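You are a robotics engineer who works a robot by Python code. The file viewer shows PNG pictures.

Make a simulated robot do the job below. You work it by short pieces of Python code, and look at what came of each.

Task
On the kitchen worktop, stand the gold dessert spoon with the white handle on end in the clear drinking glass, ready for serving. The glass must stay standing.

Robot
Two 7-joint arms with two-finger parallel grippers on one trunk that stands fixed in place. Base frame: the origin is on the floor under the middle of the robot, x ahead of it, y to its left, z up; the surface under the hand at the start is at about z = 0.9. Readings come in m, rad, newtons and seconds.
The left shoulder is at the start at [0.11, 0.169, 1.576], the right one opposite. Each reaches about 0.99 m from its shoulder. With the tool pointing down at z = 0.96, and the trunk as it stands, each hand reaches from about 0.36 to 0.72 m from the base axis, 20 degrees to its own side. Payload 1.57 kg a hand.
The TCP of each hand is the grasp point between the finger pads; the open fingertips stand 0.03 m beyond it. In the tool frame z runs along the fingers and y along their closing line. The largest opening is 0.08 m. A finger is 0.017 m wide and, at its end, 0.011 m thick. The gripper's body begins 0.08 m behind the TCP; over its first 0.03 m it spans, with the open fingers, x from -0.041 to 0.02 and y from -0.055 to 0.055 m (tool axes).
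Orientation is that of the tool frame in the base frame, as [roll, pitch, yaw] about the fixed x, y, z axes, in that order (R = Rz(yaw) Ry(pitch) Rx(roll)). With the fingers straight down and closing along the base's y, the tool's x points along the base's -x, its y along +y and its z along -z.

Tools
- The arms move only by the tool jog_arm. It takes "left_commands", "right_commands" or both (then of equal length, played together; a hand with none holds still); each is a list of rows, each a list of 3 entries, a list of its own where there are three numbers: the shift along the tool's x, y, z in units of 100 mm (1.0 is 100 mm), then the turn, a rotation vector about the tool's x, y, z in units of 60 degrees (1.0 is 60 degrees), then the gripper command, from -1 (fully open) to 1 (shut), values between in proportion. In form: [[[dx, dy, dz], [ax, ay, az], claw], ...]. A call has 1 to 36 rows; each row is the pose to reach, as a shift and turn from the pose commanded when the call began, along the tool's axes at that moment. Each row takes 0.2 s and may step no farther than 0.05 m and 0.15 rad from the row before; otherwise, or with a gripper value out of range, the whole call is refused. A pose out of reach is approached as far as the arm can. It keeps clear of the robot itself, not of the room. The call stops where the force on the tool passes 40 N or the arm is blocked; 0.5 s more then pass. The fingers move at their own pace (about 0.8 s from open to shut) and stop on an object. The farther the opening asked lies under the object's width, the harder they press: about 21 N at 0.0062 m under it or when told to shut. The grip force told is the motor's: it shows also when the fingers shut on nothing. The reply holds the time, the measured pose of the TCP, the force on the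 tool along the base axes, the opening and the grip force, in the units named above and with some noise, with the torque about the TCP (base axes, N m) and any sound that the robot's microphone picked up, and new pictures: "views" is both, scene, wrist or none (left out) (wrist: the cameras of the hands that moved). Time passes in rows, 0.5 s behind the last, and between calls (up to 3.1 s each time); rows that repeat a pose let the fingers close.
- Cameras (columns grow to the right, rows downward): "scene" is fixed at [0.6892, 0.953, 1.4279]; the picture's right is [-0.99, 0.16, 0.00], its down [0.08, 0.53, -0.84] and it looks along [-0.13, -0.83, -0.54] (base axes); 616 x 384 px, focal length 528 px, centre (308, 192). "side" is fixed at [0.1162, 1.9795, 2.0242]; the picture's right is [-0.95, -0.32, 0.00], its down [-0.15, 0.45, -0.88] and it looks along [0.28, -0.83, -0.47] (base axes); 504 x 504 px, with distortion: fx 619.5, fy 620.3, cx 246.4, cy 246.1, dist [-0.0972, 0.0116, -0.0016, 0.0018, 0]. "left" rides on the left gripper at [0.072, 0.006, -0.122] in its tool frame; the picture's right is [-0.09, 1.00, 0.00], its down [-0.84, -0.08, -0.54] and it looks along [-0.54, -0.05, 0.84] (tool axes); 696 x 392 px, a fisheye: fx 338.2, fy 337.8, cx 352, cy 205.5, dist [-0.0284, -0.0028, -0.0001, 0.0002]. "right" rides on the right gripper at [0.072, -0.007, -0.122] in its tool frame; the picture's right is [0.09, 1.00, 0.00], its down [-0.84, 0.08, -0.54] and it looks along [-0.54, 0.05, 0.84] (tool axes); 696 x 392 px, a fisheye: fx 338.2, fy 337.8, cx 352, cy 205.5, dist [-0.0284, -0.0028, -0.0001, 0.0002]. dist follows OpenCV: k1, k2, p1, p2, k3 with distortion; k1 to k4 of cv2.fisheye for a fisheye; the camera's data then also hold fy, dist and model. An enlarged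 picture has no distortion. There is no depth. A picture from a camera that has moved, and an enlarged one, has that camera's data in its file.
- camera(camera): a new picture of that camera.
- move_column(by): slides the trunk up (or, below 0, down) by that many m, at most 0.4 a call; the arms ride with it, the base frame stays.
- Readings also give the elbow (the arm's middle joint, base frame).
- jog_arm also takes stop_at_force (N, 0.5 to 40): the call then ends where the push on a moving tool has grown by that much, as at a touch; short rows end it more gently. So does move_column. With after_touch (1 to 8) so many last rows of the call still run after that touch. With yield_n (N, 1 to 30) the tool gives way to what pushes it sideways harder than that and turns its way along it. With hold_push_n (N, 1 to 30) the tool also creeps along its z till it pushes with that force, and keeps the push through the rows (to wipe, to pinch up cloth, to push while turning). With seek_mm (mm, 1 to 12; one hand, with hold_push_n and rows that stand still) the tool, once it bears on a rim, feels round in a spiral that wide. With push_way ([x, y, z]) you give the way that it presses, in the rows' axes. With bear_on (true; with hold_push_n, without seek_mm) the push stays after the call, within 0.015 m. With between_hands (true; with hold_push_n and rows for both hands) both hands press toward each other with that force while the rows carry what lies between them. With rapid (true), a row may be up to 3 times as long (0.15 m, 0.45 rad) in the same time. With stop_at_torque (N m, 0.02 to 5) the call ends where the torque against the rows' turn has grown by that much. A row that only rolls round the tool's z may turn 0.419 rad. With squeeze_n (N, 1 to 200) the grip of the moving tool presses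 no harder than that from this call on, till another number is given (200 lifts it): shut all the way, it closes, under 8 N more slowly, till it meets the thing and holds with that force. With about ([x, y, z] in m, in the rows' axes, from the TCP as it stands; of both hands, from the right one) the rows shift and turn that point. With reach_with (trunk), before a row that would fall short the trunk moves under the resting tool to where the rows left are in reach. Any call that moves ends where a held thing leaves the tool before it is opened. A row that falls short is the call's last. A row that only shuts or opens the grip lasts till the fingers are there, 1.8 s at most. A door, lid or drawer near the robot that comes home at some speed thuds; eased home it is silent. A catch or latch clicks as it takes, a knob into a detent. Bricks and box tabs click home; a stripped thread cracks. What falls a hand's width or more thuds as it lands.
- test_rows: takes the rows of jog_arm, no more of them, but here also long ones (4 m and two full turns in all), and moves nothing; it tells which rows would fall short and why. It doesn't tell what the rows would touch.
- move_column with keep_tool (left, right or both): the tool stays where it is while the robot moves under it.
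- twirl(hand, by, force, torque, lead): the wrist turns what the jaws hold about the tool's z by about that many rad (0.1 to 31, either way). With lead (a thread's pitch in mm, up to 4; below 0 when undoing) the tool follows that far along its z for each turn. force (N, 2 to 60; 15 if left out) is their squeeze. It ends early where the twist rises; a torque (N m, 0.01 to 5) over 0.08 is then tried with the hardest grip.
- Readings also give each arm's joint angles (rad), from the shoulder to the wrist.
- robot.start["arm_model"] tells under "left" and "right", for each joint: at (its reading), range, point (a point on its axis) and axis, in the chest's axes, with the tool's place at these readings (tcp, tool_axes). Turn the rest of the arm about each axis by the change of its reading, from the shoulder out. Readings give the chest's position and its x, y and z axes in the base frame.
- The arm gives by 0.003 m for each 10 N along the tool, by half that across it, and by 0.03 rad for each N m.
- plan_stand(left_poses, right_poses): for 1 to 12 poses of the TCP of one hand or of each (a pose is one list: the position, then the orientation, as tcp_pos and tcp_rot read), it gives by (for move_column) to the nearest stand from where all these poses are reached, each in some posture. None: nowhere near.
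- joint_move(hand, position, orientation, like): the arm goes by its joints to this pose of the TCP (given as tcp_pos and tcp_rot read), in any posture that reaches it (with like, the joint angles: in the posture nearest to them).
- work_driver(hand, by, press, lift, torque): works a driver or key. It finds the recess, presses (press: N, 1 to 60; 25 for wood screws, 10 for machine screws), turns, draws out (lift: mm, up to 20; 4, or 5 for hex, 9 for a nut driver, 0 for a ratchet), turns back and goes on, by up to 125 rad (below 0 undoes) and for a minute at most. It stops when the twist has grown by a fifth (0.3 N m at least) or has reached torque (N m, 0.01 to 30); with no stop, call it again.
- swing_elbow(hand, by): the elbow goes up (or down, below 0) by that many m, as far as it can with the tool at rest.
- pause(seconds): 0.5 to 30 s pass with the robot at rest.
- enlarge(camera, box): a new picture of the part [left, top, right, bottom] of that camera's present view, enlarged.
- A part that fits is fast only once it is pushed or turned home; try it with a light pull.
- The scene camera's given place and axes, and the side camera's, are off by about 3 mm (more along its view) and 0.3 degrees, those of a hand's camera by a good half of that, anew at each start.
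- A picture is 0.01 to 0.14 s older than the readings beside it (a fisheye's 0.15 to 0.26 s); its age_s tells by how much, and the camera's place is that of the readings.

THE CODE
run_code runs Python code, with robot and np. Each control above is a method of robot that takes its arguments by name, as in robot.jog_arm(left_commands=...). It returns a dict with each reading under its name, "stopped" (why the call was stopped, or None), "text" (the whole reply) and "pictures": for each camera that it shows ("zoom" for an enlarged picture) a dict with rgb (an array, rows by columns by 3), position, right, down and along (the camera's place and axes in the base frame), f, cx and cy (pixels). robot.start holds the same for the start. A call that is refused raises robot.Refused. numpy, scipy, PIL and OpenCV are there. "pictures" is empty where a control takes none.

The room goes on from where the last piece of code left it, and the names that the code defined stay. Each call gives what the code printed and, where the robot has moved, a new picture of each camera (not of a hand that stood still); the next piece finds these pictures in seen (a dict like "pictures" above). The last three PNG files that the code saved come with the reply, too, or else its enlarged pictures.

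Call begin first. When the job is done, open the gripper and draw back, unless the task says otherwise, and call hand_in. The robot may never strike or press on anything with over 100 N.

Request:
begin()

```text
The code runs in /workdir/runs/start0.
time_s: 0.0
left_tcp_pos: [0.4591, 0.5449, 1.0984]
left_tcp_rot: [-3.138, -0.002, 3.14]
left_ft_force: [0.4, -0.2, 0.2]
left_moment: [0.0, 0.01, 0.04]
left_gripper_width: 0.0802
left_grip_force: 0.1
left_joint angles: [0.127, 0.262, 0.599, 0.257, 0.843, -0.688, -0.705]
left_elbow: [0.3093, 0.4185, 1.3168]
right_tcp_pos: [0.6678, 0.0559, 1.1964]
right_tcp_rot: [-3.14, -0.002, 3.141]
right_ft_force: [0.1, 0.3, 0.4]
right_moment: [-0.01, 0.0, -0.02]
right_gripper_width: 0.0801
right_grip_force: 0.0
right_joint angles: [0.108, 0.571, -0.332, 0.016, 0.087, -0.581, 0.567]
right_elbow: [0.4968, -0.0469, 1.4673]
trunk travel left (down, up): [-0.89, 0.0]
chest position: [0.0038, 0.0016, 1.4903]
chest axes: [[1.0, -0.0004, -0.003], [0.0004, 1.0, -0.0013], [0.003, 0.0013, 1.0]]
at 0 s; pictures: scene, right, left, side
```

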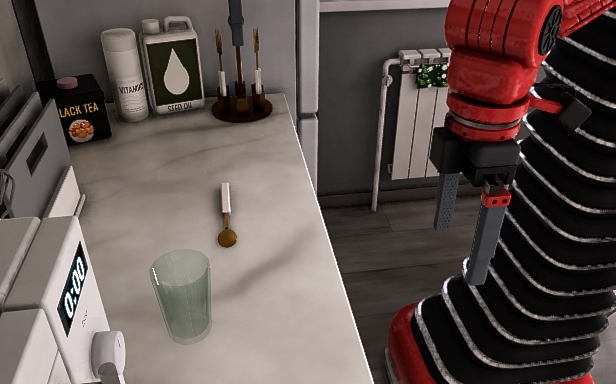

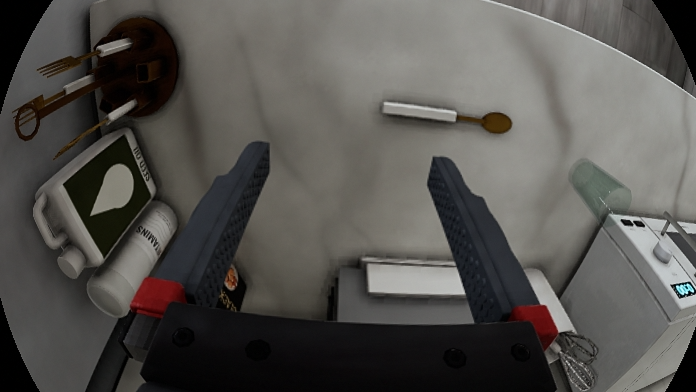

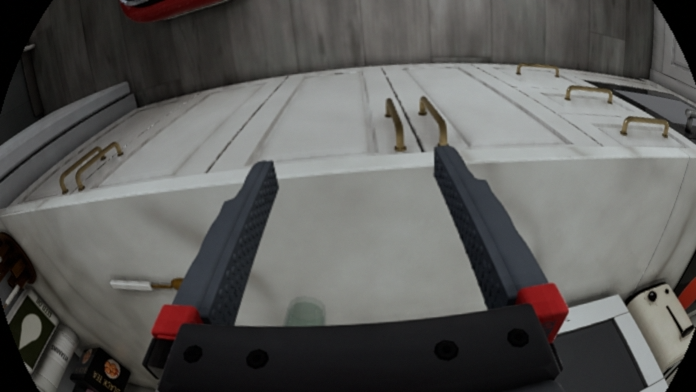

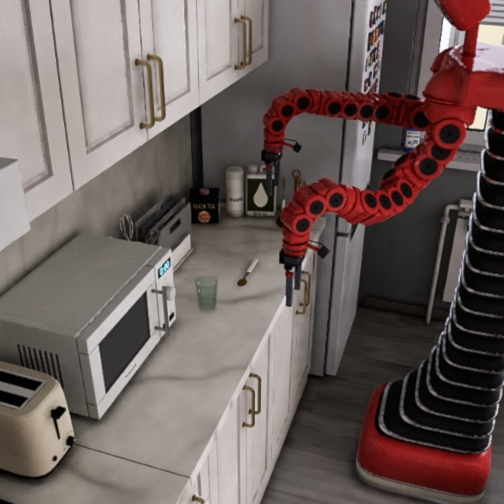

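```python
import numpy as np, cv2
from PIL import Image
print(robot.start.keys())
for k,v in robot.start['pictures'].items():
    print(k,{a:(b if a!='rgb' else b.shape) for a,b in v.items()})
print(robot.start['arm_model'])
z1=robot.enlarge(camera='scene',box=[130,160,290,360])
z2=robot.enlarge(camera='right',box=[360,60,540,170])
z3=robot.enlarge(camera='side',box=[175,240,275,325])
for z in (z1,z2,z3):
    print({a:(b if a!='rgb' else b.shape) for a,b in z['pictures']['zoom'].items()})
```

```text
dict_keys(['stopped', 'text', 'time_s', 'left_tcp_pos', 'left_tcp_rot', 'left_ft_force', 'left_moment', 'left_gripper_width', 'left_grip_force', 'left_joint angles', 'left_elbow', 'right_tcp_pos', 'right_tcp_rot', 'right_ft_force', 'right_moment', 'right_gripper_width', 'right_grip_force', 'right_joint angles', 'right_elbow', 'trunk travel left (down, up)', 'chest position', 'chest axes', 'pictures', 'arm_model'])
scene {'position': array([0.6892, 0.953 , 1.4279]), 'right': array([-0.9878,  0.1555,  0.    ]), 'down': array([ 0.0837,  0.5319, -0.8427]), 'along': array([-0.131 , -0.8324, -0.5384]), 'f': 527.5, 'cx': 308.0, 'cy': 192.0, 'age_s': 0.066, 'rgb': (384, 616, 3)}
right {'position': array([0.5958, 0.0506, 1.3192]), 'right': array([-0.0923,  0.9957, -0.003 ]), 'down': array([0.8363, 0.0792, 0.5424]), 'along': array([ 0.5403,  0.0476, -0.8401]), 'f': 338.2, 'cx': 352.0, 'cy': 205.5, 'fy': 337.8, 'dist': array([-0.0284, -0.0028, -0.0001,  0.0002]), 'model': 'fisheye', 'age_s': 0.231, 'rgb': (392, 696, 3)}
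left {'position': array([0.3875, 0.5535, 1.2194]), 'right': array([ 0.0931,  0.9957, -0.0023]), 'down': array([ 0.8377, -0.0771,  0.5407]), 'along': array([ 0.5382, -0.0523, -0.8412]), 'f': 338.2, 'cx': 352.0, 'cy': 205.5, 'fy': 337.8, 'dist': array([-0.0284, -0.0028, -0.0001,  0.0002]), 'model': 'fisheye', 'age_s': 0.181, 'rgb': (392, 696, 3)}
side {'position': array([0.1162, 1.9795, 2.0242]), 'right': array([-0.947 , -0.3212,  0.    ]), 'down': array([-0.1525,  0.4497, -0.8801]), 'along': array([ 0.2827, -0.8334, -0.4748]), 'f': 619.5, 'cx': 246.4, 'cy': 246.1, 'fy': 620.3, 'dist': array([-0.0972,  0.0116, -0.0016,  0.0018,  0.    ]), 'model': 'radial', 'age_s': 0.114, 'rgb': (504, 504, 3)}
{'left': {'at': [0.12776, 0.2625, 0.59795, 0.25709, 0.8423, -0.68749, -0.70441], 'range': [[-2.46091, 2.46091], [-0.41888, 0.64577], [-0.62832, 0.62832], [-0.29671, 0.64577], [-2.86234, 2.86234], [-0.68068, 0.68068], [-3.00197, 3.00197]], 'point': [[0.1052, 0.1674, 0.0861], [0.1493, 0.1732, -0.1042], [0.2193, 0.2149, -0.1782], [0.3058, 0.4181, -0.1717], [0.3444, 0.4509, -0.1442], [0.4521, 0.5422, -0.1735], [0.4524, 0.5423, -0.2335]], 'axis': [[-0.003, -0.0013, 1.0], [0.3822, -2.9756, -0.0026], [1.3956, 0.178, 1.4215], [2.8102, -1.1138, -2.6196], [-0.6698, -0.5697, -0.4763], [1.9414, -2.2871, 0.0056], [-0.0047, -0.0015, 1.0]], 'slides': [False, False, False, False, False, False, False], 'tcp': [0.4531, 0.5425, -0.3885], 'tool_axes': [[-1.0, 0.0005, -0.0047], [0.0005, 1.0, 0.0015], [0.0047, 0.0015, -1.0]]}, 'right': {'at': [0.10821, 0.57072, -0.33214, 0.01606, 0.08762, -0.58137, 0.56688], 'range': [[-2.46091, 2.46091], [-0.41888, 0.64577], [-0.62832, 0.62832], [-0.29671, 0.64577], [-2.86234, 2.86234], [-0.68068, 0.68068], [-3.00197, 3.00197]], 'point': [[0.1052, -0.1714, 0.0857], [0.1887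, -0.1802, -0.0715], [0.3009, -0.1735, -0.0553], [0.4938, -0.0518, -0.0236], [0.5416, -0.0213, -0.0133], [0.6585, 0.0529, -0.0742], [0.6588, 0.053, -0.1342]], 'axis': [[0.003, 0.0013, -1.0], [-0.324, -2.9825, -0.0048], [0.2866, -0.028, -1.9792], [2.0859, -3.3951, 0.35], [0.8303, 0.5284, 0.1774], [1.6101, -2.5313, 0.0041], [0.0048, 0.0014, -1.0]], 'slides': [False, False, False, False, False, False, False], 'tcp': [0.6595, 0.0533, -0.2892], 'tool_axes': [[-1.0, 0.0003, -0.0048], [0.0003, 1.0, 0.0014], [0.0048, 0.0014, -1.0]]}}
{'position': array([0.6892, 0.953 , 1.4279]), 'right': array([-0.9878,  0.1555,  0.    ]), 'down': array([ 0.0837,  0.5319, -0.8427]), 'along': array([-0.131 , -0.8324, -0.5384]), 'f': 1012.8, 'cx': 496.2, 'cy': 61.4, 'age_s': 0.066, 'rgb': (384, 616, 3)}
{'position': array([0.5958, 0.0506, 1.3192]), 'right': array([-0.0923,  0.9957, -0.003 ]), 'down': array([0.8363, 0.0792, 0.5424]), 'along': array([ 0.5403,  0.0476, -0.8401]), 'f': 1052.6, 'cx': -25.1, 'cy': 682.7, 'age_s': 0.231, 'rgb': (696, 696, 3)}
{'position': array([0.1162, 1.9795, 2.0242]), 'right': array([-0.947 , -0.3212,  0.    ]), 'down': array([-0.1525,  0.4497, -0.8801]), 'along': array([ 0.2827, -0.8334, -0.4748]), 'f': 3114.0, 'cx': 360.1, 'cy': 68.3, 'age_s': 0.114, 'rgb': (504, 504, 3)}
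at 0 s; pictures: 002_zoom.png, 003_zoom.png, 004_zoom.png
```

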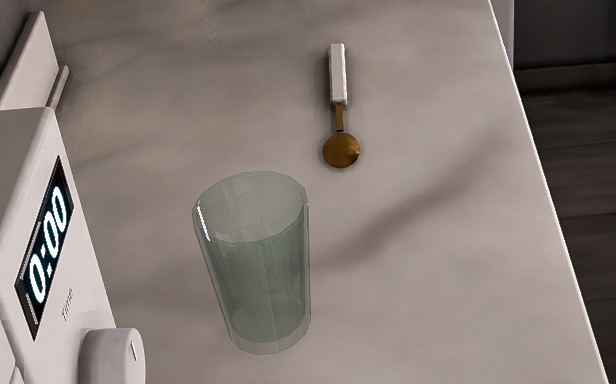

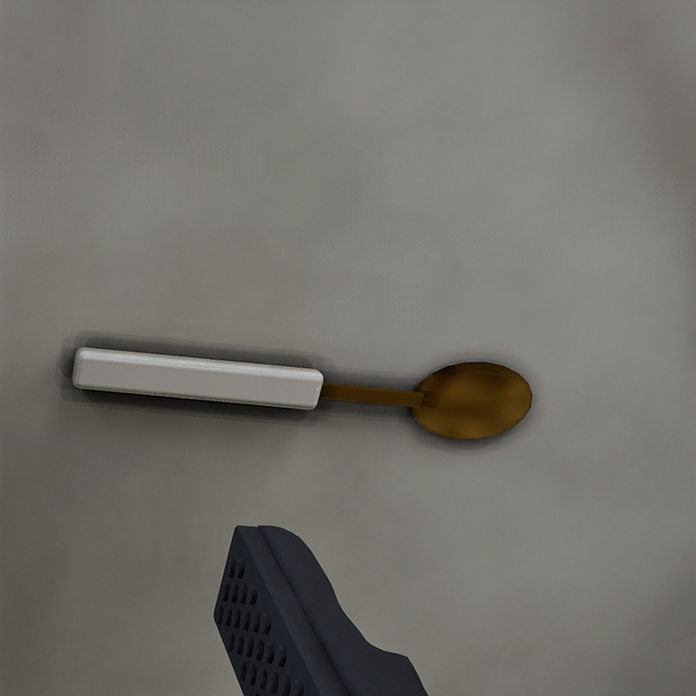

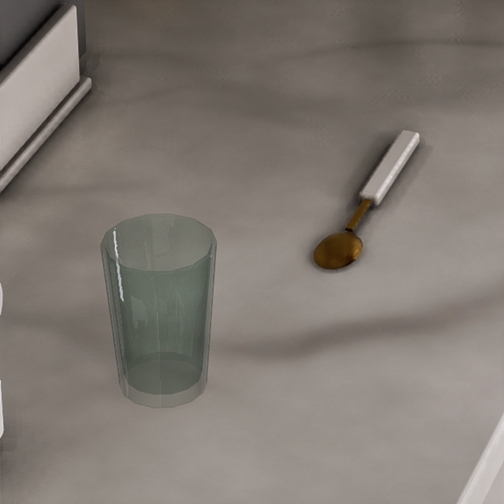

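```python
from scipy.spatial.transform import Rotation as Rot
np.set_printoptions(precision=4,suppress=True)
def ray(p,u,v):
    x=(u-p['cx'])/p['f']; y=(v-p['cy'])/p.get('fy',p['f'])
    m=p.get('model')
    if m=='fisheye':
        K=np.array([[p['f'],0,p['cx']],[0,p['fy'],p['cy']],[0,0,1]])
        x,y=cv2.fisheye.undistortPoints(np.array([[[u,v]]],float),K,np.array(p['dist'],float))[0,0]
    elif m=='radial':
        K=np.array([[p['f'],0,p['cx']],[0,p['fy'],p['cy']],[0,0,1]])
        x,y=cv2.undistortPoints(np.array([[[u,v]]],float),K,np.array(p['dist'],float))[0,0]
    d=p['right']*x+p['down']*y+p['along']
    return np.array(p['position']),d/np.linalg.norm(d)
def onz(p,u,v,z):
    o,d=ray(p,u,v); return o+d*(z-o[2])/d[2]
def tri(*rs):
    A=np.zeros((3,3));b=np.zeros(3)
    for o,d in rs:
        M=np.eye(3)-np.outer(d,d);A+=M;b+=M@o
    X=np.linalg.solve(A,b)
    return X,[round(float(np.linalg.norm(np.cross(X-o,d))),4) for o,d in rs]
def proj(p,X):
    q=np.array(X)-p['position']; c=np.array([q@p['right'],q@p['down'],q@p['along']])
    m=p.get('model')
    if m is None: return np.array([p['cx']+p['f']*c[0]/c[2],p['cy']+p['f']*c[1]/c[2]])
    K=np.array([[p['f'],0,p['cx']],[0,p['fy'],p['cy']],[0,0,1]])
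    if m=='fisheye':
        return cv2.fisheye.projectPoints(c.reshape(1,1,3),np.zeros(3),np.zeros(3),K,np.array(p['dist'],float))[0][0,0]
    return cv2.projectPoints(c.reshape(1,1,3),np.zeros(3),np.zeros(3),K,np.array(p['dist'],float))[0][0,0]
A=z1['pictures']['zoom'];B=z2['pictures']['zoom'];C=z3['pictures']['zoom']
print('bowl',tri(ray(A,341,150),ray(B,473,401),ray(C,338,250)))
print('handle end top',tri(ray(A,337,44),ray(B,78,368),ray(C,410,132)))
print('handle front top',tri(ray(A,339,97),ray(B,319,389),ray(C,371,194)))
print('glass rim',tri(ray(A,251,206),ray(C,158.5,242)))
print('glass base',tri(ray(A,270,326),ray(C,164,384)))
for z in (0.9,0.91):
    print(z,onz(B,74,368,z),onz(B,323,390,z),onz(B,533,402,z),onz(B,473,362,z),onz(B,473,440,z),onz(B,200,357,z),onz(B,200,399,z))
    print(onz(A,270,326,z),onz(C,164,384,z))
```

```text
bowl (array([0.7129, 0.2611, 0.9026]), [0.0018, 0.0019, 0.0023])
handle end top (array([0.7124, 0.1007, 0.9099]), [0.0021, 0.0018, 0.003])
handle front top (array([0.7116, 0.1951, 0.9111]), [0.0025, 0.0019, 0.0025])
glass rim (array([0.766 , 0.4514, 1.0097]), [0.0018, 0.0018])
glass base (array([0.7675, 0.4475, 0.8998]), [0.0013, 0.0013])
0.9 [0.7135 0.0998 0.9   ] [0.713  0.2006 0.9   ] [0.7098 0.2862 0.9   ] [0.6965 0.2566 0.9   ] [0.7276 0.2677 0.9   ] [0.7046 0.1487 0.9   ] [0.7212 0.1522 0.9   ]
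[0.7668 0.4463 0.9   ] [0.7677 0.4496 0.9   ]
0.91 [0.7107 0.0986 0.91  ] [0.7102 0.197  0.91  ] [0.7071 0.2806 0.91  ] [0.6941 0.2516 0.91  ] [0.7244 0.2625 0.91  ] [0.702  0.1464 0.91  ] [0.7182 0.1498 0.91  ]
[0.7653 0.4559 0.91  ] [0.7619 0.4632 0.91  ]
at 0 s; pictures: none, as the robot has not moved
```

```python
def Rtool(zdir,xdir):
    z=np.array(zdir,float);z/=np.linalg.norm(z)
    x=np.array(xdir,float);x-=z*(x@z);x/=np.linalg.norm(x)
    return np.column_stack([x,np.cross(z,x),z])
def rpy(R): return Rot.from_matrix(R).as_euler('xyz')
def pose(p,R): return [float(a) for a in list(p)+list(rpy(R))]
rad=np.radians
def Rx(a): return Rot.from_rotvec([a,0,0]).as_matrix()
def Rz(a): return Rot.from_rotvec([0,0,a]).as_matrix()
for hand in ('left','right'):
  for a in (0,30,45):
    Rg=Rtool([0,np.sin(rad(a)),-np.cos(rad(a))],[0,1,0.01])
    pg=np.array([0.711,0.135,0.907])-Rg[:,2]*0.028
    for yaw in (0,45,90,135,180):
        Ri=Rz(rad(yaw))@Rx(rad(-90))@Rg
        pi=np.array([0.767,0.45,1.06])-Ri[:,2]*0.028
        ps=[pose(pg,Rg),pose(pg+[0,0,0.1],Rg),pose(pi,Ri),pose(pi+[0,0,0.13],Ri)]
        r=robot.plan_stand(**{hand+'_poses':ps})
        print(hand,a,yaw,Ri[:,2].round(2),r['text'][:150].replace('\n',' | '))
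z4=robot.enlarge(camera='side',box=[0,60,330,390])
z5=robot.enlarge(camera='right',box=[480,130,696,346])
```

```text
code3:18: UserWarning: Gimbal lock detected. Setting third angle to zero since it is not possible to uniquely determine all angles.
  ps=[pose(pg,Rg),pose(pg+[0,0,0.1],Rg),pose(pi,Ri),pose(pi+[0,0,0.13],Ri)]
left 0 0 [ 0. -1. -0.] by: None
left 0 45 [ 0.71 -0.71 -0.  ] by: None
left 0 90 [ 1. -0. -0.] by: -0.3
left 0 135 [ 0.71  0.71 -0.  ] by: -0.3
left 0 180 [ 0.  1. -0.] by: None
left 30 0 [ 0.   -0.87 -0.5 ] by: None
left 30 45 [ 0.61 -0.61 -0.5 ] by: None
left 30 90 [ 0.87 -0.   -0.5 ] by: None
left 30 135 [ 0.61  0.61 -0.5 ] by: None
left 30 180 [ 0.    0.87 -0.5 ] by: None
left 45 0 [ 0.   -0.71 -0.71] by: None
left 45 45 [ 0.5  -0.5  -0.71] by: None
left 45 90 [ 0.71 -0.   -0.71] by: None
left 45 135 [ 0.5   0.5  -0.71] by: None
left 45 180 [ 0.    0.71 -0.71] by: None
right 0 0 [ 0. -1. -0.] by: None
right 0 45 [ 0.71 -0.71 -0.  ] by: None
right 0 90 [ 1. -0. -0.] by: None
right 0 135 [ 0.71  0.71 -0.  ] by: None
right 0 180 [ 0.  1. -0.] by: None
right 30 0 [ 0.   -0.87 -0.5 ] by: None
right 30 45 [ 0.61 -0.61 -0.5 ] by: None
right 30 90 [ 0.87 -0.   -0.5 ] by: None
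right 30 135 [ 0.61  0.61 -0.5 ] by: None
right 30 180 [ 0.    0.87 -0.5 ] by: None
right 45 0 [ 0.   -0.71 -0.71] by: None
right 45 45 [ 0.5  -0.5  -0.71] by: None
right 45 90 [ 0.71 -0.   -0.71] by: None
right 45 135 [ 0.5   0.5  -0.71] by: None
right 45 180 [ 0.    0.71 -0.71] by: None
at 0 s; pictures: scene, side, 035_zoom.png, 036_zoom.png
```

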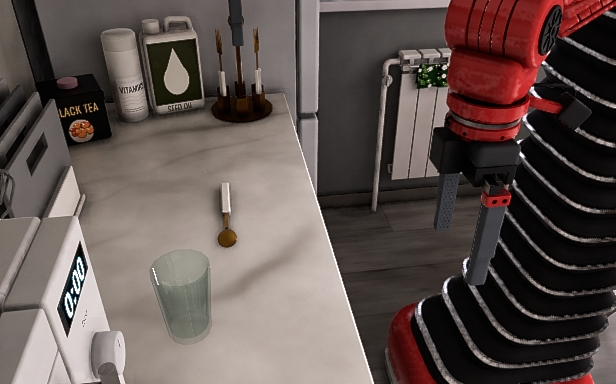

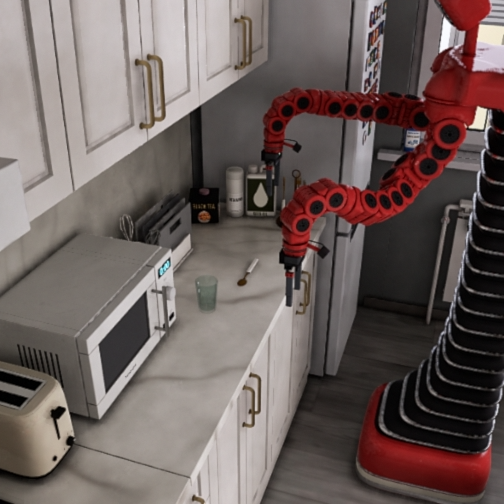

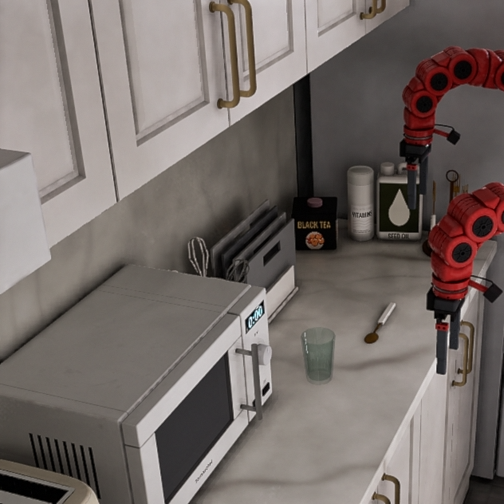

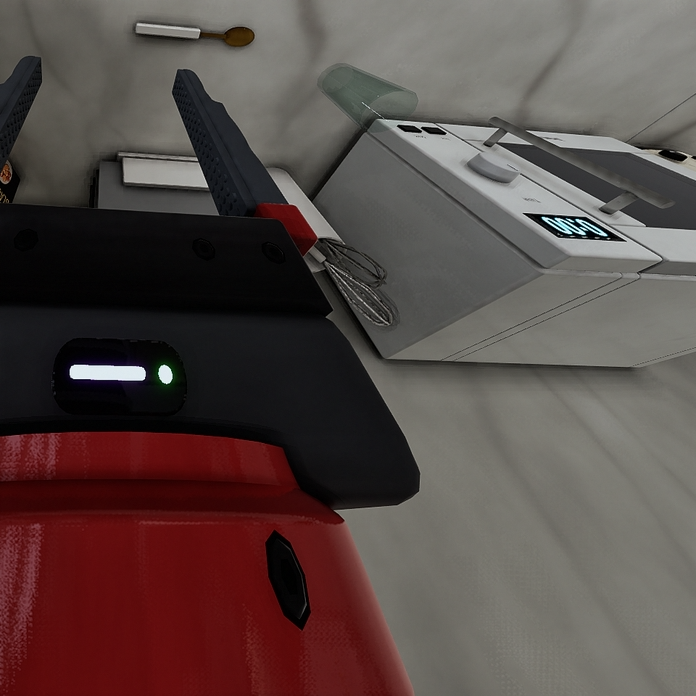

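```python
from scipy.optimize import least_squares
AM=robot.start['arm_model']
CH_P=np.array(robot.start['chest position']);CH_R=np.array(robot.start['chest axes']).T
def rv(v):
    t=np.sqrt(v@v)
    if t<1e-12: return np.eye(3)
    k=v/t;K=np.array([[0,-k[2],k[1]],[k[2],0,-k[0]],[-k[1],k[0],0]])
    return np.eye(3)+np.sin(t)*K+(1-np.cos(t))*K@K
M={h:{k:np.array(v,float) for k,v in AM[h].items()} for h in AM}
def fk(h,q,dz=0,pts=False):
    m=M[h];R=np.eye(3);t=np.zeros(3);P=[]
    for i in range(7):
        p=m['point'][i];P.append(R@p+t)
        Ri=rv(m['axis'][i]*(q[i]-m['at'][i]))
        t=R@(p-Ri@p)+t;R=R@Ri
    pos=CH_R@(R@m['tcp']+t)+CH_P+[0,0,dz]
    Ro=CH_R@R@m['tool_axes'].T
    if pts: return pos,Ro,np.array([CH_R@p+CH_P+[0,0,dz] for p in P])
    return pos,Ro
for h in ('left','right'):
    p,R,P=fk(h,robot.start[h+'_joint angles'],0,True);print(p,rpy(R),P,sep='\n')
def ik(h,p,R,dz,q0,marg=0.02):
    m=M[h];lo=m['range'][:,0]+marg;hi=m['range'][:,1]-marg
    def f(q):
        a,b=fk(h,q,dz)
        return np.r_[a-p,0.2*Rot.from_matrix(b@R.T).as_rotvec(),1e-4*(q-q0)]
    s=least_squares(f,np.clip(q0,lo+1e-4,hi-1e-4),bounds=(lo,hi),max_nfev=60)
    return s.x,np.linalg.norm(s.fun[:6])
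rng=np.random.default_rng(0)
def ikm(h,p,R,dz,n=5):
    best=(None,9)
    m=M[h]
    for i in range(n):
        q0=m['at'].copy() if i==0 else rng.uniform(m['range'][:,0],m['range'][:,1])*0.7
        if i==0: q0[6]=0
        q,e=ik(h,p,R,dz,q0)
        if e<best[1]: best=(q,e)
        if e<5e-4: break
    return best
import time;t0=time.time()
for h in ('left','right'):
  for a in (-20,0,20,40):
    for sx in (1,-1):
      Rg=Rtool([0,np.sin(rad(a)),-np.cos(rad(a))],[0,sx,0.0])
      pg=np.array([0.711,0.135,0.907])-Rg[:,2]*0.028
      print(h,a,sx,[round(ikm(h,pg,Rg,dz,3)[1],3) for dz in (0,-0.1,-0.2,-0.3,-0.4)])
print(time.time()-t0)
```

```text
[0.4551 0.5434 1.0996]
[-3.1414 -0.0008  3.1407]
[[0.1093 0.1691 1.5759]
 [0.1529 0.1746 1.3854]
 [0.2226 0.2161 1.3111]
 [0.309  0.4193 1.3171]
 [0.3478 0.4521 1.3444]
 [0.4553 0.5434 1.3146]
 [0.4553 0.5434 1.2546]]
[0.6629 0.0542 1.1994]
[3.1416 0.0037 3.1406]
[[ 0.1092 -0.1697  1.5759]
 [ 0.1922 -0.1788  1.4185]
 [ 0.3045 -0.172   1.4344]
 [ 0.4975 -0.0504  1.4655]
 [ 0.5453 -0.0199  1.4757]
 [ 0.6621  0.0541  1.4144]
 [ 0.6624  0.0541  1.3544]]
left -20 1 [np.float64(0.073), np.float64(0.046), np.float64(0.033), np.float64(0.033), np.float64(0.048)]
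left -20 -1 [np.float64(0.073), np.float64(0.046), np.float64(0.033), np.float64(0.033), np.float64(0.048)]
left 0 1 [np.float64(0.066), np.float64(0.041), np.float64(0.03), np.float64(0.032), np.float64(0.05)]
left 0 -1 [np.float64(0.066), np.float64(0.041), np.float64(0.03), np.float64(0.032), np.float64(0.05)]
left 20 1 [np.float64(0.077), np.float64(0.051), np.float64(0.038), np.float64(0.039), np.float64(0.051)]
left 20 -1 [np.float64(0.077), np.float64(0.051), np.float64(0.038), np.float64(0.039), np.float64(0.051)]
left 40 1 [np.float64(0.101), np.float64(0.072), np.float64(0.056), np.float64(0.052), np.float64(0.061)]
left 40 -1 [np.float64(0.101), np.float64(0.072), np.float64(0.056), np.float64(0.051), np.float64(0.059)]
right -20 1 [np.float64(0.107), np.float64(0.079), np.float64(0.064), np.float64(0.061), np.float64(0.069)]
right -20 -1 [np.float64(0.107), np.float64(0.079), np.float64(0.064), np.float64(0.061), np.float64(0.069)]
right 0 1 [np.float64(0.078), np.float64(0.049), np.float64(0.034), np.float64(0.032), np.float64(0.042)]
right 0 -1 [np.float64(0.078), np.float64(0.049), np.float64(0.035), np.float64(0.032), np.float64(0.043)]
right 20 1 [np.float64(0.063), np.float64(0.031), np.float64(0.014), np.float64(0.01), np.float64(0.018)]
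right 20 -1 [np.float64(0.063), np.float64(0.031), np.float64(0.014), np.float64(0.01), np.float64(0.018)]
right 40 1 [np.float64(0.066), np.float64(0.03), np.float64(0.007), np.float64(0.0), np.float64(0.001)]
right 40 -1 [np.float64(0.066), np.float64(0.03), np.float64(0.007), np.float64(0.0), np.float64(0.001)]
46.90959143638611
at 0 s; pictures: none, as the robot has not moved
```

```python
import warnings;warnings.filterwarnings('ignore')
t0=time.time()
for h in ('left','right'):
  for a in (-20,-10,0,10,20,30,45):
    out=[]
    for sx in (1,-1):
      Rg=Rtool([0,np.sin(rad(a)),-np.cos(rad(a))],[0,sx,0.0])
      pg=np.array([0.711,0.14,0.907])-Rg[:,2]*0.028
      r=robot.plan_stand(**{h+'_poses':[pose(pg,Rg)]})
      out.append(r['text'].replace('\n',' | '))
    print(h,a,out)
print(time.time()-t0)
```

```text
left -20 ['by: -0.3', 'by: -0.3']
left -10 ['by: -0.3', 'by: -0.4']
left 0 ['by: -0.3', 'by: -0.4']
left 10 ['by: None', 'by: None']
left 20 ['by: None', 'by: None']
left 30 ['by: None', 'by: None']
left 45 ['by: None', 'by: None']
right -20 ['by: None', 'by: None']
right -10 ['by: None', 'by: None']
right 0 ['by: None', 'by: None']
right 10 ['by: None', 'by: None']
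right 20 ['by: None', 'by: None']
right 30 ['by: None', 'by: None']
right 45 ['by: -0.4', 'by: -0.4']
6.899843692779541
at 0 s; pictures: scene, side
```

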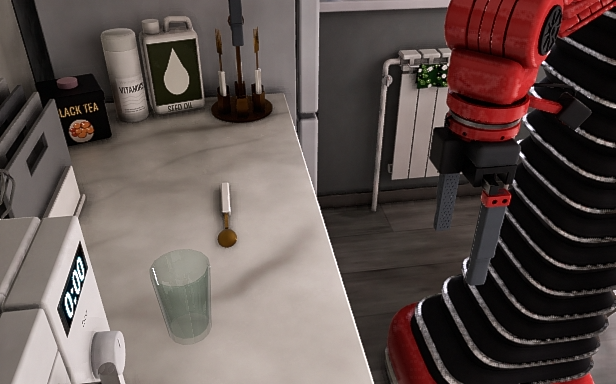

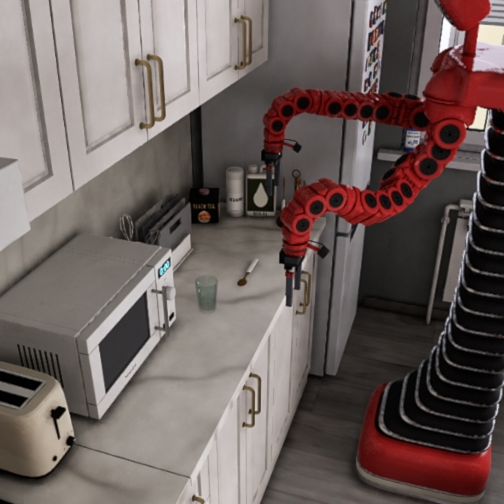

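```python
ql=np.array(robot.start['left_joint angles']);qr=np.array(robot.start['right_joint angles'])
import itertools
res=[]
for s in itertools.product((1,-1),repeat=7):
    p,R=fk('left',qr*np.array(s))
    res.append((np.linalg.norm(p*[1,-1,1]-robot.start['right_tcp_pos'])+0.1*np.linalg.norm(R[:,2]-[0,0,-1]),s,p))
res.sort(key=lambda a:a[0]);print(res[:3])
D=z4['pictures']['zoom'];E=z5['pictures']['zoom'];S0=robot.start['pictures']['scene'];SD=robot.start['pictures']['side']
print('mw top front corner',tri(ray(D,266,289),ray(E,547,271),ray(S0,78,217)))
print('mw bottom corner',tri(ray(D,272,390),ray(E,378,120)))
print('mw knob',tri(ray(D,266,354),ray(E,495,166),ray(S0,116,353)))
print('mw handle top',tri(ray(D,254,346),ray(E,672,204)))
print('edge',onz(S0,284,94,0.9),onz(S0,372,383,0.9),onz(SD,191,476,0.9))
for xx in (0.8,0.85,0.9):
    o,d=ray(D,118,203);print('cab',o+d*(xx-o[0])/d[0]); o,d=ray(D,308,72);print('cab',o+d*(xx-o[0])/d[0])
for a in (-20,-10,0):
  Rg=Rtool([0,np.sin(rad(a)),-np.cos(rad(a))],[0,1,0.0])
  for yaw in (60,75,90,105,120):
    Ri=Rz(rad(yaw))@Rx(rad(-90))@Rg
    pi=np.array([0.767,0.45,1.06])-Ri[:,2]*0.028
    print(a,yaw,Ri[:,2].round(2),robot.plan_stand(left_poses=[pose(pi,Ri),pose(pi+[0,0,0.13],Ri)])['text'])
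```

```text
[(np.float64(0.12453752436038941), (1, 1, 1, 1, 1, 1, 1), array([0.5675, 0.0101, 1.2282])), (np.float64(0.12457172019315126), (1, 1, 1, 1, 1, 1, -1), array([0.5675, 0.0101, 1.2282])), (np.float64(0.1319620873274603), (-1, 1, 1, 1, -1, 1, 1), array([ 0.5595, -0.0465,  1.2328]))]
mw top front corner (array([0.8401, 0.5378, 1.1582]), [0.0069, 0.0146, 0.0083])
mw bottom corner (array([0.8312, 0.5508, 0.9195]), [0.0015, 0.0015])
mw knob (array([0.8137, 0.6019, 1.0437]), [0.001, 0.0009, 0.0017])
mw handle top (array([0.7904, 0.6937, 1.1204]), [0.0015, 0.0015])
edge [ 0.5487 -0.3442  0.9   ] [0.5512 0.5644 0.9   ] [0.5505 1.0948 0.9   ]
cab [0.8    1.0276 1.5404]
cab [0.8    0.3765 1.5445]
cab [0.85   0.958  1.5051]
cab [0.85   0.2593 1.5094]
cab [0.9    0.8884 1.4697]
cab [0.9    0.1421 1.4743]
-20 60 [ 0.81 -0.47  0.34] by: -0.5
-20 75 [ 0.91 -0.24  0.34] by: -0.4
-20 90 [ 0.94 -0.    0.34] by: -0.3
-20 105 [0.91 0.24 0.34] by: -0.3
-20 120 [0.81 0.47 0.34] by: -0.3
-10 60 [ 0.85 -0.49  0.17] by: -0.4
-10 75 [ 0.95 -0.25  0.17] by: -0.3
-10 90 [ 0.98 -0.    0.17] by: -0.2
-10 105 [0.95 0.25 0.17] by: -0.2
-10 120 [0.85 0.49 0.17] by: -0.2
0 60 [ 0.87 -0.5  -0.  ] by: -0.4
0 75 [ 0.97 -0.26 -0.  ] by: -0.3
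0 90 [ 1. -0. -0.] by: -0.2
0 105 [ 0.97  0.26 -0.  ] by: -0.2
0 120 [ 0.87  0.5  -0.  ] by: -0.2
at 0 s; pictures: scene, side
```

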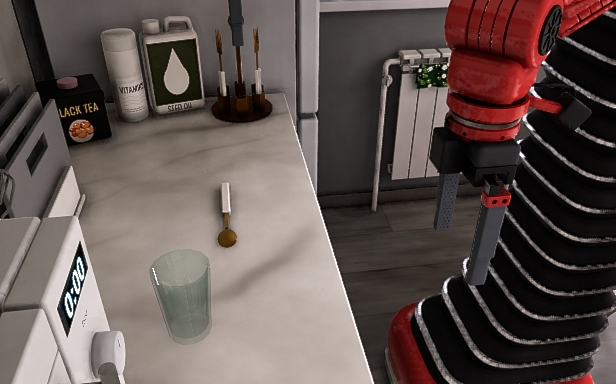

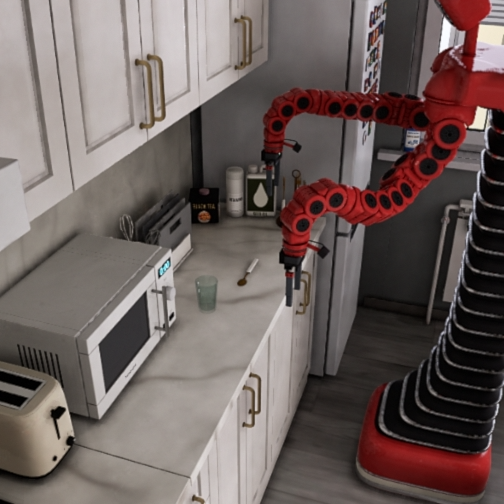

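```python
ST={}
def upd(r):
    for k,v in r.items():
        if k not in('text','pictures'): ST[k]=v
    return r
upd(robot.start)
def cur(h):
    return np.array(ST[h+'_tcp_pos']),Rot.from_euler('xyz',ST[h+'_tcp_rot']).as_matrix()
CL={'left':-1.0,'right':-1.0}
def mkrows(h,wps,claw=None,step=0.03,ang=0.1,hold=0,base=None):
    p0,R0=cur(h) if base is None else base
    c=CL[h] if claw is None else claw
    rows=[];pa,Ra=p0,R0
    for p,R in wps:
        p=pa if p is None else np.array(p,float); R=Ra if R is None else R
        w=Rot.from_matrix(Ra.T@R).as_rotvec()
        n=max(1,int(np.ceil(max(np.linalg.norm(p-pa)/step,np.linalg.norm(w)/ang))))
        for i in range(1,n+1):
            s=i/n;pp=pa+(p-pa)*s;RR=Ra@rv(w*s)
            rows.append([(R0.T@(pp-p0)/0.1).tolist(),(Rot.from_matrix(R0.T@RR).as_rotvec()/rad(60)).tolist(),float(c)])
        pa,Ra=p,R
    rows+= [rows[-1]]*hold
    return rows
def show(r,h):
    print('stopped:',r['stopped'])
    for k in ('tcp_pos','tcp_rot','ft_force','moment','gripper_width','grip_force','joint angles','elbow'):
        if h+'_'+k in r: print(' ',k,r[h+'_'+k],end=';')
    print('\n  chest',r.get('chest position'))
    extra=[l for l in r['text'].split('\n') if not l.startswith(('left_','right_','time_s','chest','trunk travel'))]
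    if extra: print('  ',extra)
def go(h,wps,claw=None,step=0.03,ang=0.1,hold=1,**kw):
    rows=mkrows(h,wps,claw,step,ang,hold)
    r=upd(robot.jog_arm(**{h+'_commands':rows},**kw))
    if claw is not None: CL[h]=claw
    show(r,h);return r
def test(h,wps,step=0.05,ang=0.15):
    rows=mkrows(h,wps,None,step,ang)
    r=robot.test_rows(**{h+'_commands':rows});print(len(rows),r['text']);return r
for uv in ((297,100),(318,100),(318,180)):
    o,d=ray(S0,*uv);print('fridge',o+d*(-0.36-o[1])/d[1])
pr,Rr=cur('right')
test('right',[([0.5,-0.1,1.2],Rz(rad(-20))@Rr),([0.36,-0.3,1.16],Rz(rad(-40))@Rr)])
test('right',[([0.5,-0.1,1.2],Rz(rad(-20))@Rr),([0.33,-0.33,1.1],Rz(rad(-40))@Rr)])
```

```text
fridge [ 0.5124 -0.36    0.8743]
fridge [ 0.4552 -0.36    0.8706]
fridge [ 0.4526 -0.36    0.6178]
10 right hand would fall short: row 2, 3, 4, 5, 6, 7, 8, 9, 10 (row 2: joint 3, 6 at its end (1 is at the shoulder); short by 0.021 m and 0.035 rad; no clear posture reaches the last pose from here; it does with the tool turned by [-0.192, 0.175, 0.0] rad about the base axes; with reach_with the robot looks for a place from which the rows are in reach)
12 right hand would fall short: row 2, 3, 4, 5, 6, 7, 8, 9, 10, 11, 12 (row 2: joint 3, 6 at its end (1 is at the shoulder); short by 0.021 m and 0.035 rad; no clear posture reaches the last pose from here; it does with the tool turned by [0.262, 0.017, 0.0] rad about the base axes; with reach_with the robot looks for a place from which the rows are in reach)
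at 0 s; pictures: scene, side
```

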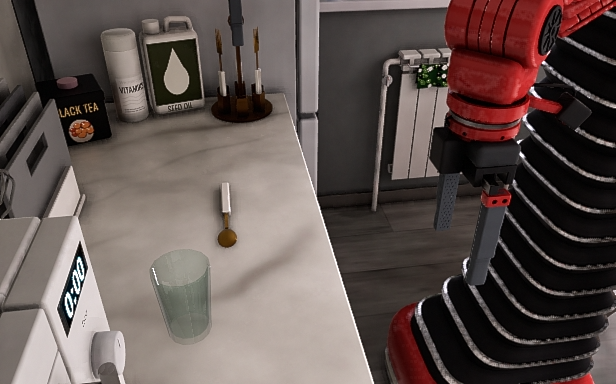

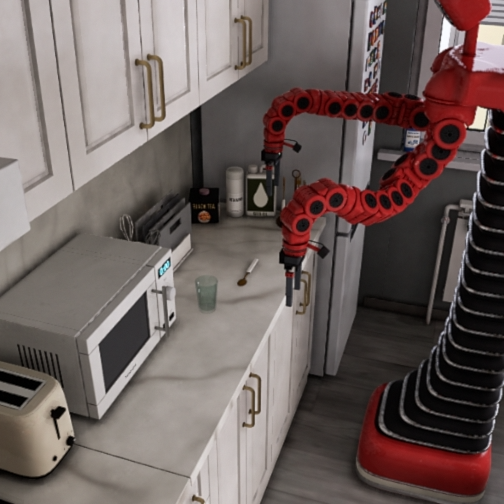

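```python
test('right',[([0.60,0.0,1.10],Rz(rad(-5))@Rr),([0.46,-0.14,1.02],Rz(rad(-20))@Rr),([0.32,-0.28,0.97],Rz(rad(-45))@Rr)])
test('right',[([0.62,-0.05,1.12],Rz(rad(-10))@Rr),([0.46,-0.16,1.02],Rz(rad(-20))@Rr),([0.28,-0.36,0.97],Rz(rad(-60))@Rr)])
test('right',[([0.62,0.04,1.10],Rr),([0.46,-0.04,1.0],Rz(rad(-10))@Rr),([0.36,-0.18,0.94],Rz(rad(-35))@Rr),([0.25,-0.36,0.94],Rz(rad(-60))@Rr)])
```

```text
13 right hand would fall short: row 13 (row 13: joint 3, 4 at its end (1 is at the shoulder); short by 0.031 m and 0.07 rad; no clear posture reaches the last pose from here; it does with the tool turned by [-0.192, 0.192, 0.0] rad about the base axes; with reach_with the robot looks for a place from which the rows are in reach)
14 right hand would fall short: row 4, 5, 6, 7, 8, 9, 10, 11, 12, 13, 14 (row 4: joint 3, 6 at its end (1 is at the shoulder); short by 0.039 m and 0.035 rad; another posture of the arm reaches the last pose; with reach_with the robot looks for a place from which the rows are in reach)
17 every row is in reach
at 0 s; pictures: scene, side
```

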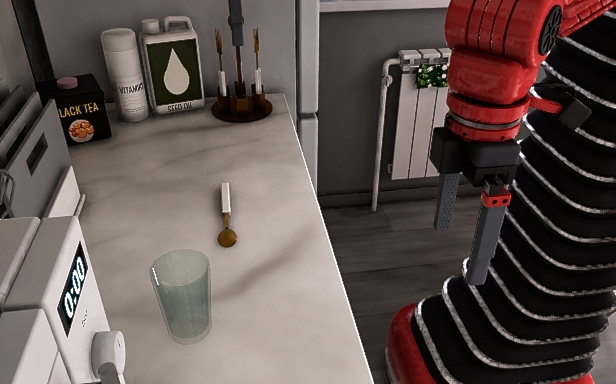

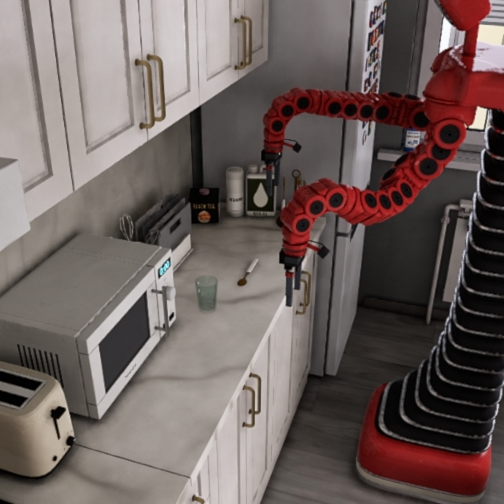

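```python
r=go('right',[([0.62,0.04,1.10],Rr),([0.46,-0.04,1.0],Rz(rad(-10))@Rr)],step=0.025)
```

```text
stopped: None
  tcp_pos [0.4592, -0.0405, 1.0008];  tcp_rot [-3.138, -0.004, 2.966];  ft_force [-0.6, 1.0, 0.3];  moment [-0.02, 0.01, -0.01];  gripper_width 0.0801;  grip_force 0.1;  joint angles [-0.101, 0.073, -0.572, 0.49, -1.258, -0.644, -0.106];  elbow [0.2682, 0.0116, 1.2413];
  chest [0.0035, 0.0026, 1.4873]
   ["right joints allow a turn about the tool's z of: [2.967, -2.793]"]
at 5 s; pictures: scene, right, side
```

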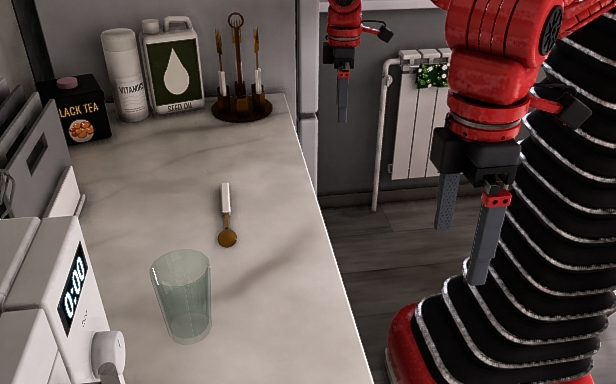

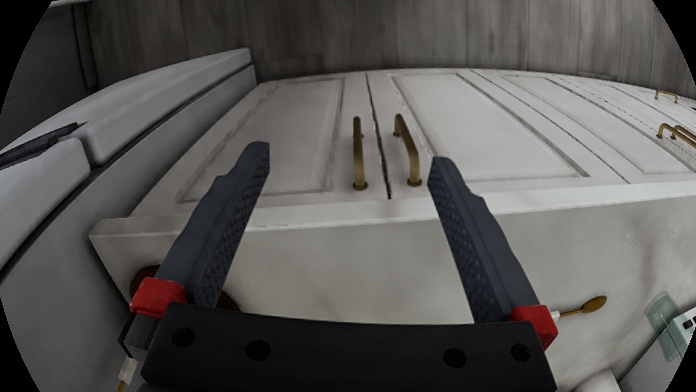

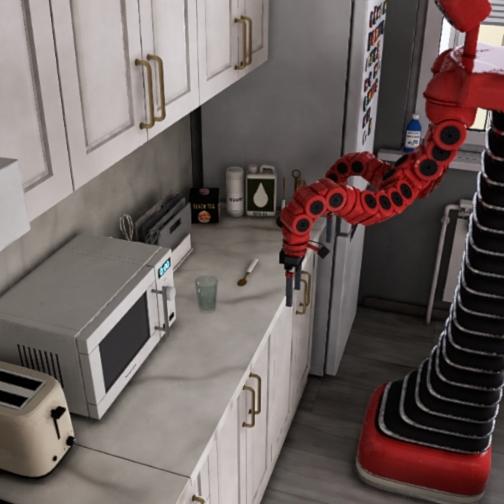

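```python
w=[([0.36,-0.18,0.94],Rz(rad(-35))@Rr),([0.25,-0.36,0.94],Rz(rad(-60))@Rr)]
t=test('right',w)
if 'every row' in t['text']:
    r=go('right',w,step=0.025)
pl,Rl=cur('left')
Rg=Rtool([0,0,-1],[0,1,0])
test('left',[([0.60,0.42,1.15],Rz(rad(-30))@Rl),([0.66,0.22,1.13],Rz(rad(-80))@Rl),([0.69,0.15,1.1],Rg)])
test('left',[([0.55,0.36,1.10],Rz(rad(-45))@Rl),([0.62,0.2,1.1],Rg),([0.711,0.15,1.1],Rg)])
```

```text
9 every row is in reach
stopped: None
  tcp_pos [0.2496, -0.3588, 0.9387];  tcp_rot [3.135, -0.002, 2.096];  ft_force [0.1, 0.1, -0.2];  moment [0.01, 0.03, 0.03];  gripper_width 0.0801;  grip_force 0.0;  joint angles [0.881, -0.066, -0.525, 0.621, -1.075, -0.614, -0.628];  elbow [0.2625, -0.1699, 1.1921];
  chest [0.0026, 0.0011, 1.4903]
   ["right joints allow a turn about the tool's z of: [3.665, -2.443]"]
12 every row is in reach
15 left hand would fall short: row 2, 3, 4, 5, 6, 7, 8, 9, 10 (row 2: joint 3, 6 at its end (1 is at the shoulder); short by 0.023 m and 0.087 rad; another posture of the arm reaches the last pose; with reach_with the robot looks for a place from which the rows are in reach)
at 9 s; pictures: scene, right, side
```

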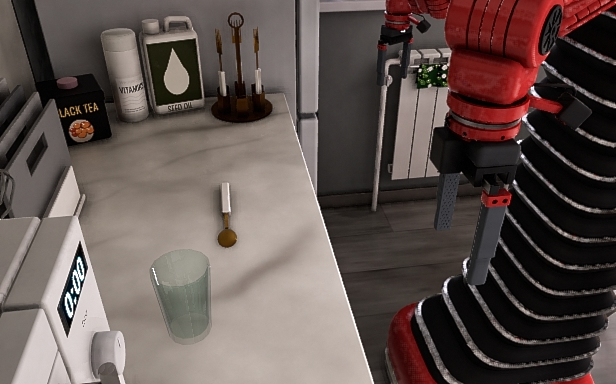

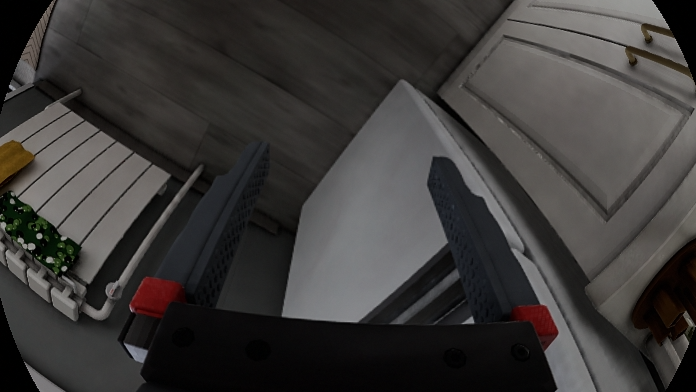

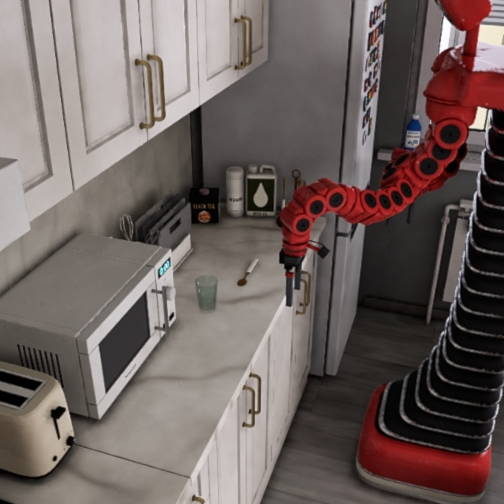

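```python
r=go('left',[([0.60,0.42,1.15],Rz(rad(-15))@Rl)],step=0.025,hold=3)
G1=robot.camera(camera='left')['pictures']['left']
uv=proj(G1,[0.767,0.45,0.96]);print(uv)
G1z=robot.enlarge(camera='left',box=[int(uv[0]-70),int(uv[1]-70),int(uv[0]+70),int(uv[1]+70)])['pictures']['zoom']
```

```text
stopped: None
  tcp_pos [0.5999, 0.4187, 1.1503];  tcp_rot [-3.141, -0.004, 2.88];  ft_force [0.1, -0.1, -0.8];  moment [0.01, 0.0, 0.0];  gripper_width 0.0802;  grip_force 0.0;  joint angles [-0.248, 0.391, 0.532, 0.18, 0.391, -0.686, -0.852];  elbow [0.439, 0.3128, 1.3705];
  chest [0.0031, 0.0006, 1.4905]
   ["left joints allow a turn about the tool's z of: [2.094, -4.014]"]
[427.9405 219.6532]
at 13 s; pictures: scene, left, side, 099_zoom.png
```

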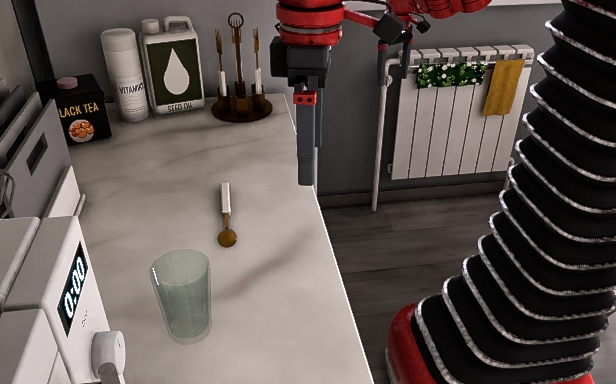

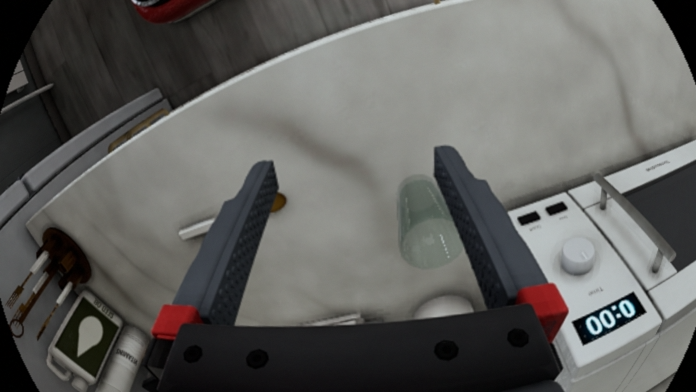

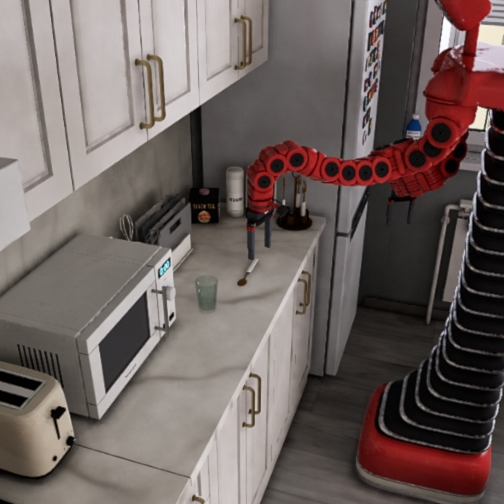

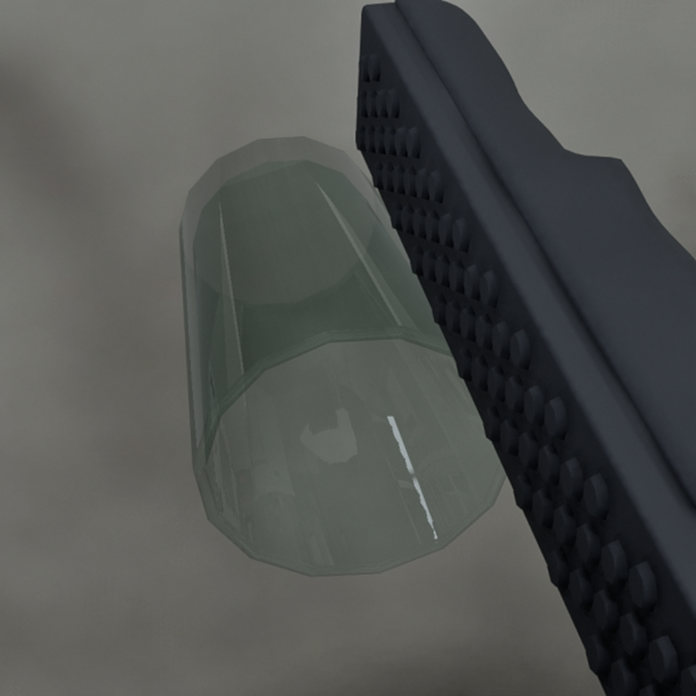

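```python
def circ(P):
    P=np.array(P)[:,:2];Aa=np.c_[2*P,np.ones(len(P))];b=(P**2).sum(1)
    s=np.linalg.lstsq(Aa,b,rcond=None)[0];return s[:2],np.sqrt(s[2]+s[:2]@s[:2])
rim=[(194,468),(207,517),(251,557),(312,576),(378,573),(440,550),(491,510),(208,418),(262,368),(328,335),(405,327)]
for z in (1.005,1.01,1.015): print(z,circ([onz(G1z,u,v,z) for u,v in rim]))
base=[(181,227),(190,190),(218,158),(258,139),(303,137),(345,153)]
print(circ([onz(G1z,u,v,0.9) for u,v in base]))
print(tri(ray(A,251,206),ray(C,158.5,242),ray(G1z,350,451)))
w=[([0.66,0.22,1.13],Rz(rad(-80))@Rl),([0.70,0.15,1.1],Rg)]
t=test('left',w)
if 'every row' in t['text']:
    r=go('left',w,step=0.025,hold=3)
```

```text
1.005 (array([0.7666, 0.4481]), np.float64(0.03609337592358735))
1.01 (array([0.7622, 0.4481]), np.float64(0.0354194891438373))
1.015 (array([0.7578, 0.448 ]), np.float64(0.03474560236407518))
(array([0.7656, 0.4476]), np.float64(0.027133327114523226))
(array([0.7664, 0.4471, 1.0055]), [0.0022, 0.0025, 0.0024])
10 every row is in reach
stopped: None
  tcp_pos [0.7002, 0.1492, 1.1002];  tcp_rot [3.138, -0.004, 1.572];  ft_force [-0.2, -1.1, -0.4];  moment [0.03, 0.02, 0.02];  gripper_width 0.0802;  grip_force 0.0;  joint angles [-0.564, 0.473, 0.356, 0.052, 0.096, -0.552, -1.705];  elbow [0.5018, 0.1221, 1.3815];
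  chest [0.0039, -0.0003, 1.4895]
   ["left joints allow a turn about the tool's z of: [1.396, -4.712]"]
at 17 s; pictures: scene, left, side
```

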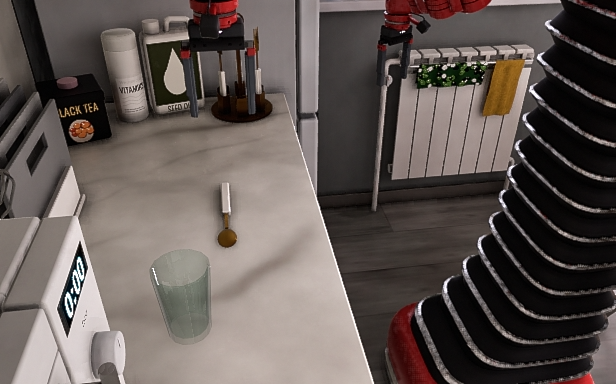

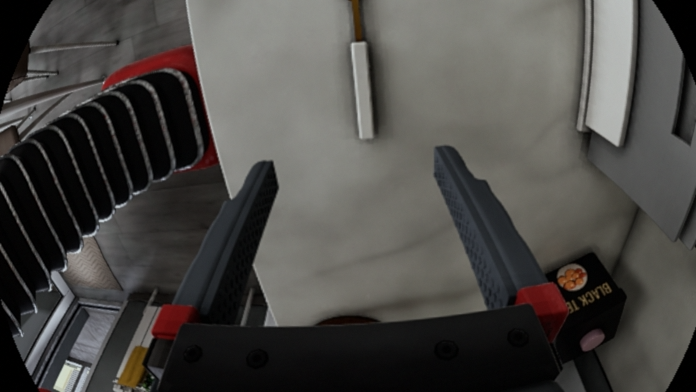

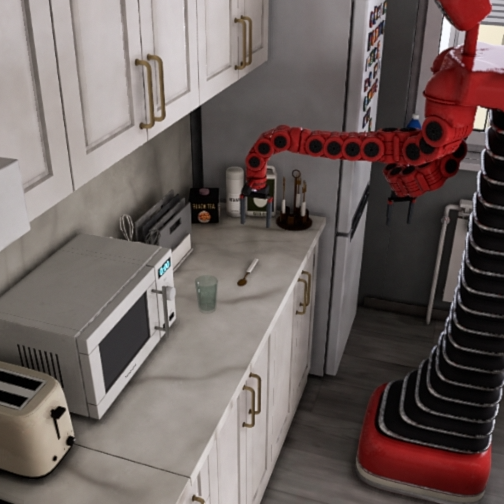

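```python
H1=robot.enlarge(camera='left',box=[280,0,440,160])['pictures']['zoom']
r=upd(robot.move_column(by=-0.12,keep_tool='left'));show(r,'left')
r=upd(robot.move_column(by=-0.08));show(r,'left');print(r['right_tcp_pos'])
```

```text
stopped: None
  tcp_pos [0.6993, 0.1496, 1.0987];  tcp_rot [3.138, -0.005, 1.572];  ft_force [0.2, 0.6, -0.1];  moment [-0.03, 0.05, 0.0];  gripper_width 0.0802;  grip_force 0.0;  joint angles [-0.572, 0.518, 0.365, 0.11, 0.007, -0.665, -1.726];  elbow [0.4995, 0.1209, 1.3272];
  chest [0.0035, 0.0013, 1.3726]
stopped: None
  tcp_pos [0.6984, 0.1494, 1.0183];  tcp_rot [3.136, -0.005, 1.572];  ft_force [-0.2, 0.7, -0.6];  moment [0.02, -0.03, 0.0];  gripper_width 0.0802;  grip_force 0.1;  joint angles [-0.567, 0.522, 0.361, 0.112, 0.002, -0.667, -1.724];  elbow [0.5025, 0.1199, 1.2479];
  chest [0.0027, 0.0003, 1.289]
[0.2494, -0.3594, 0.7374]
at 21 s; pictures: scene, right, left, side, 104_zoom.png
```

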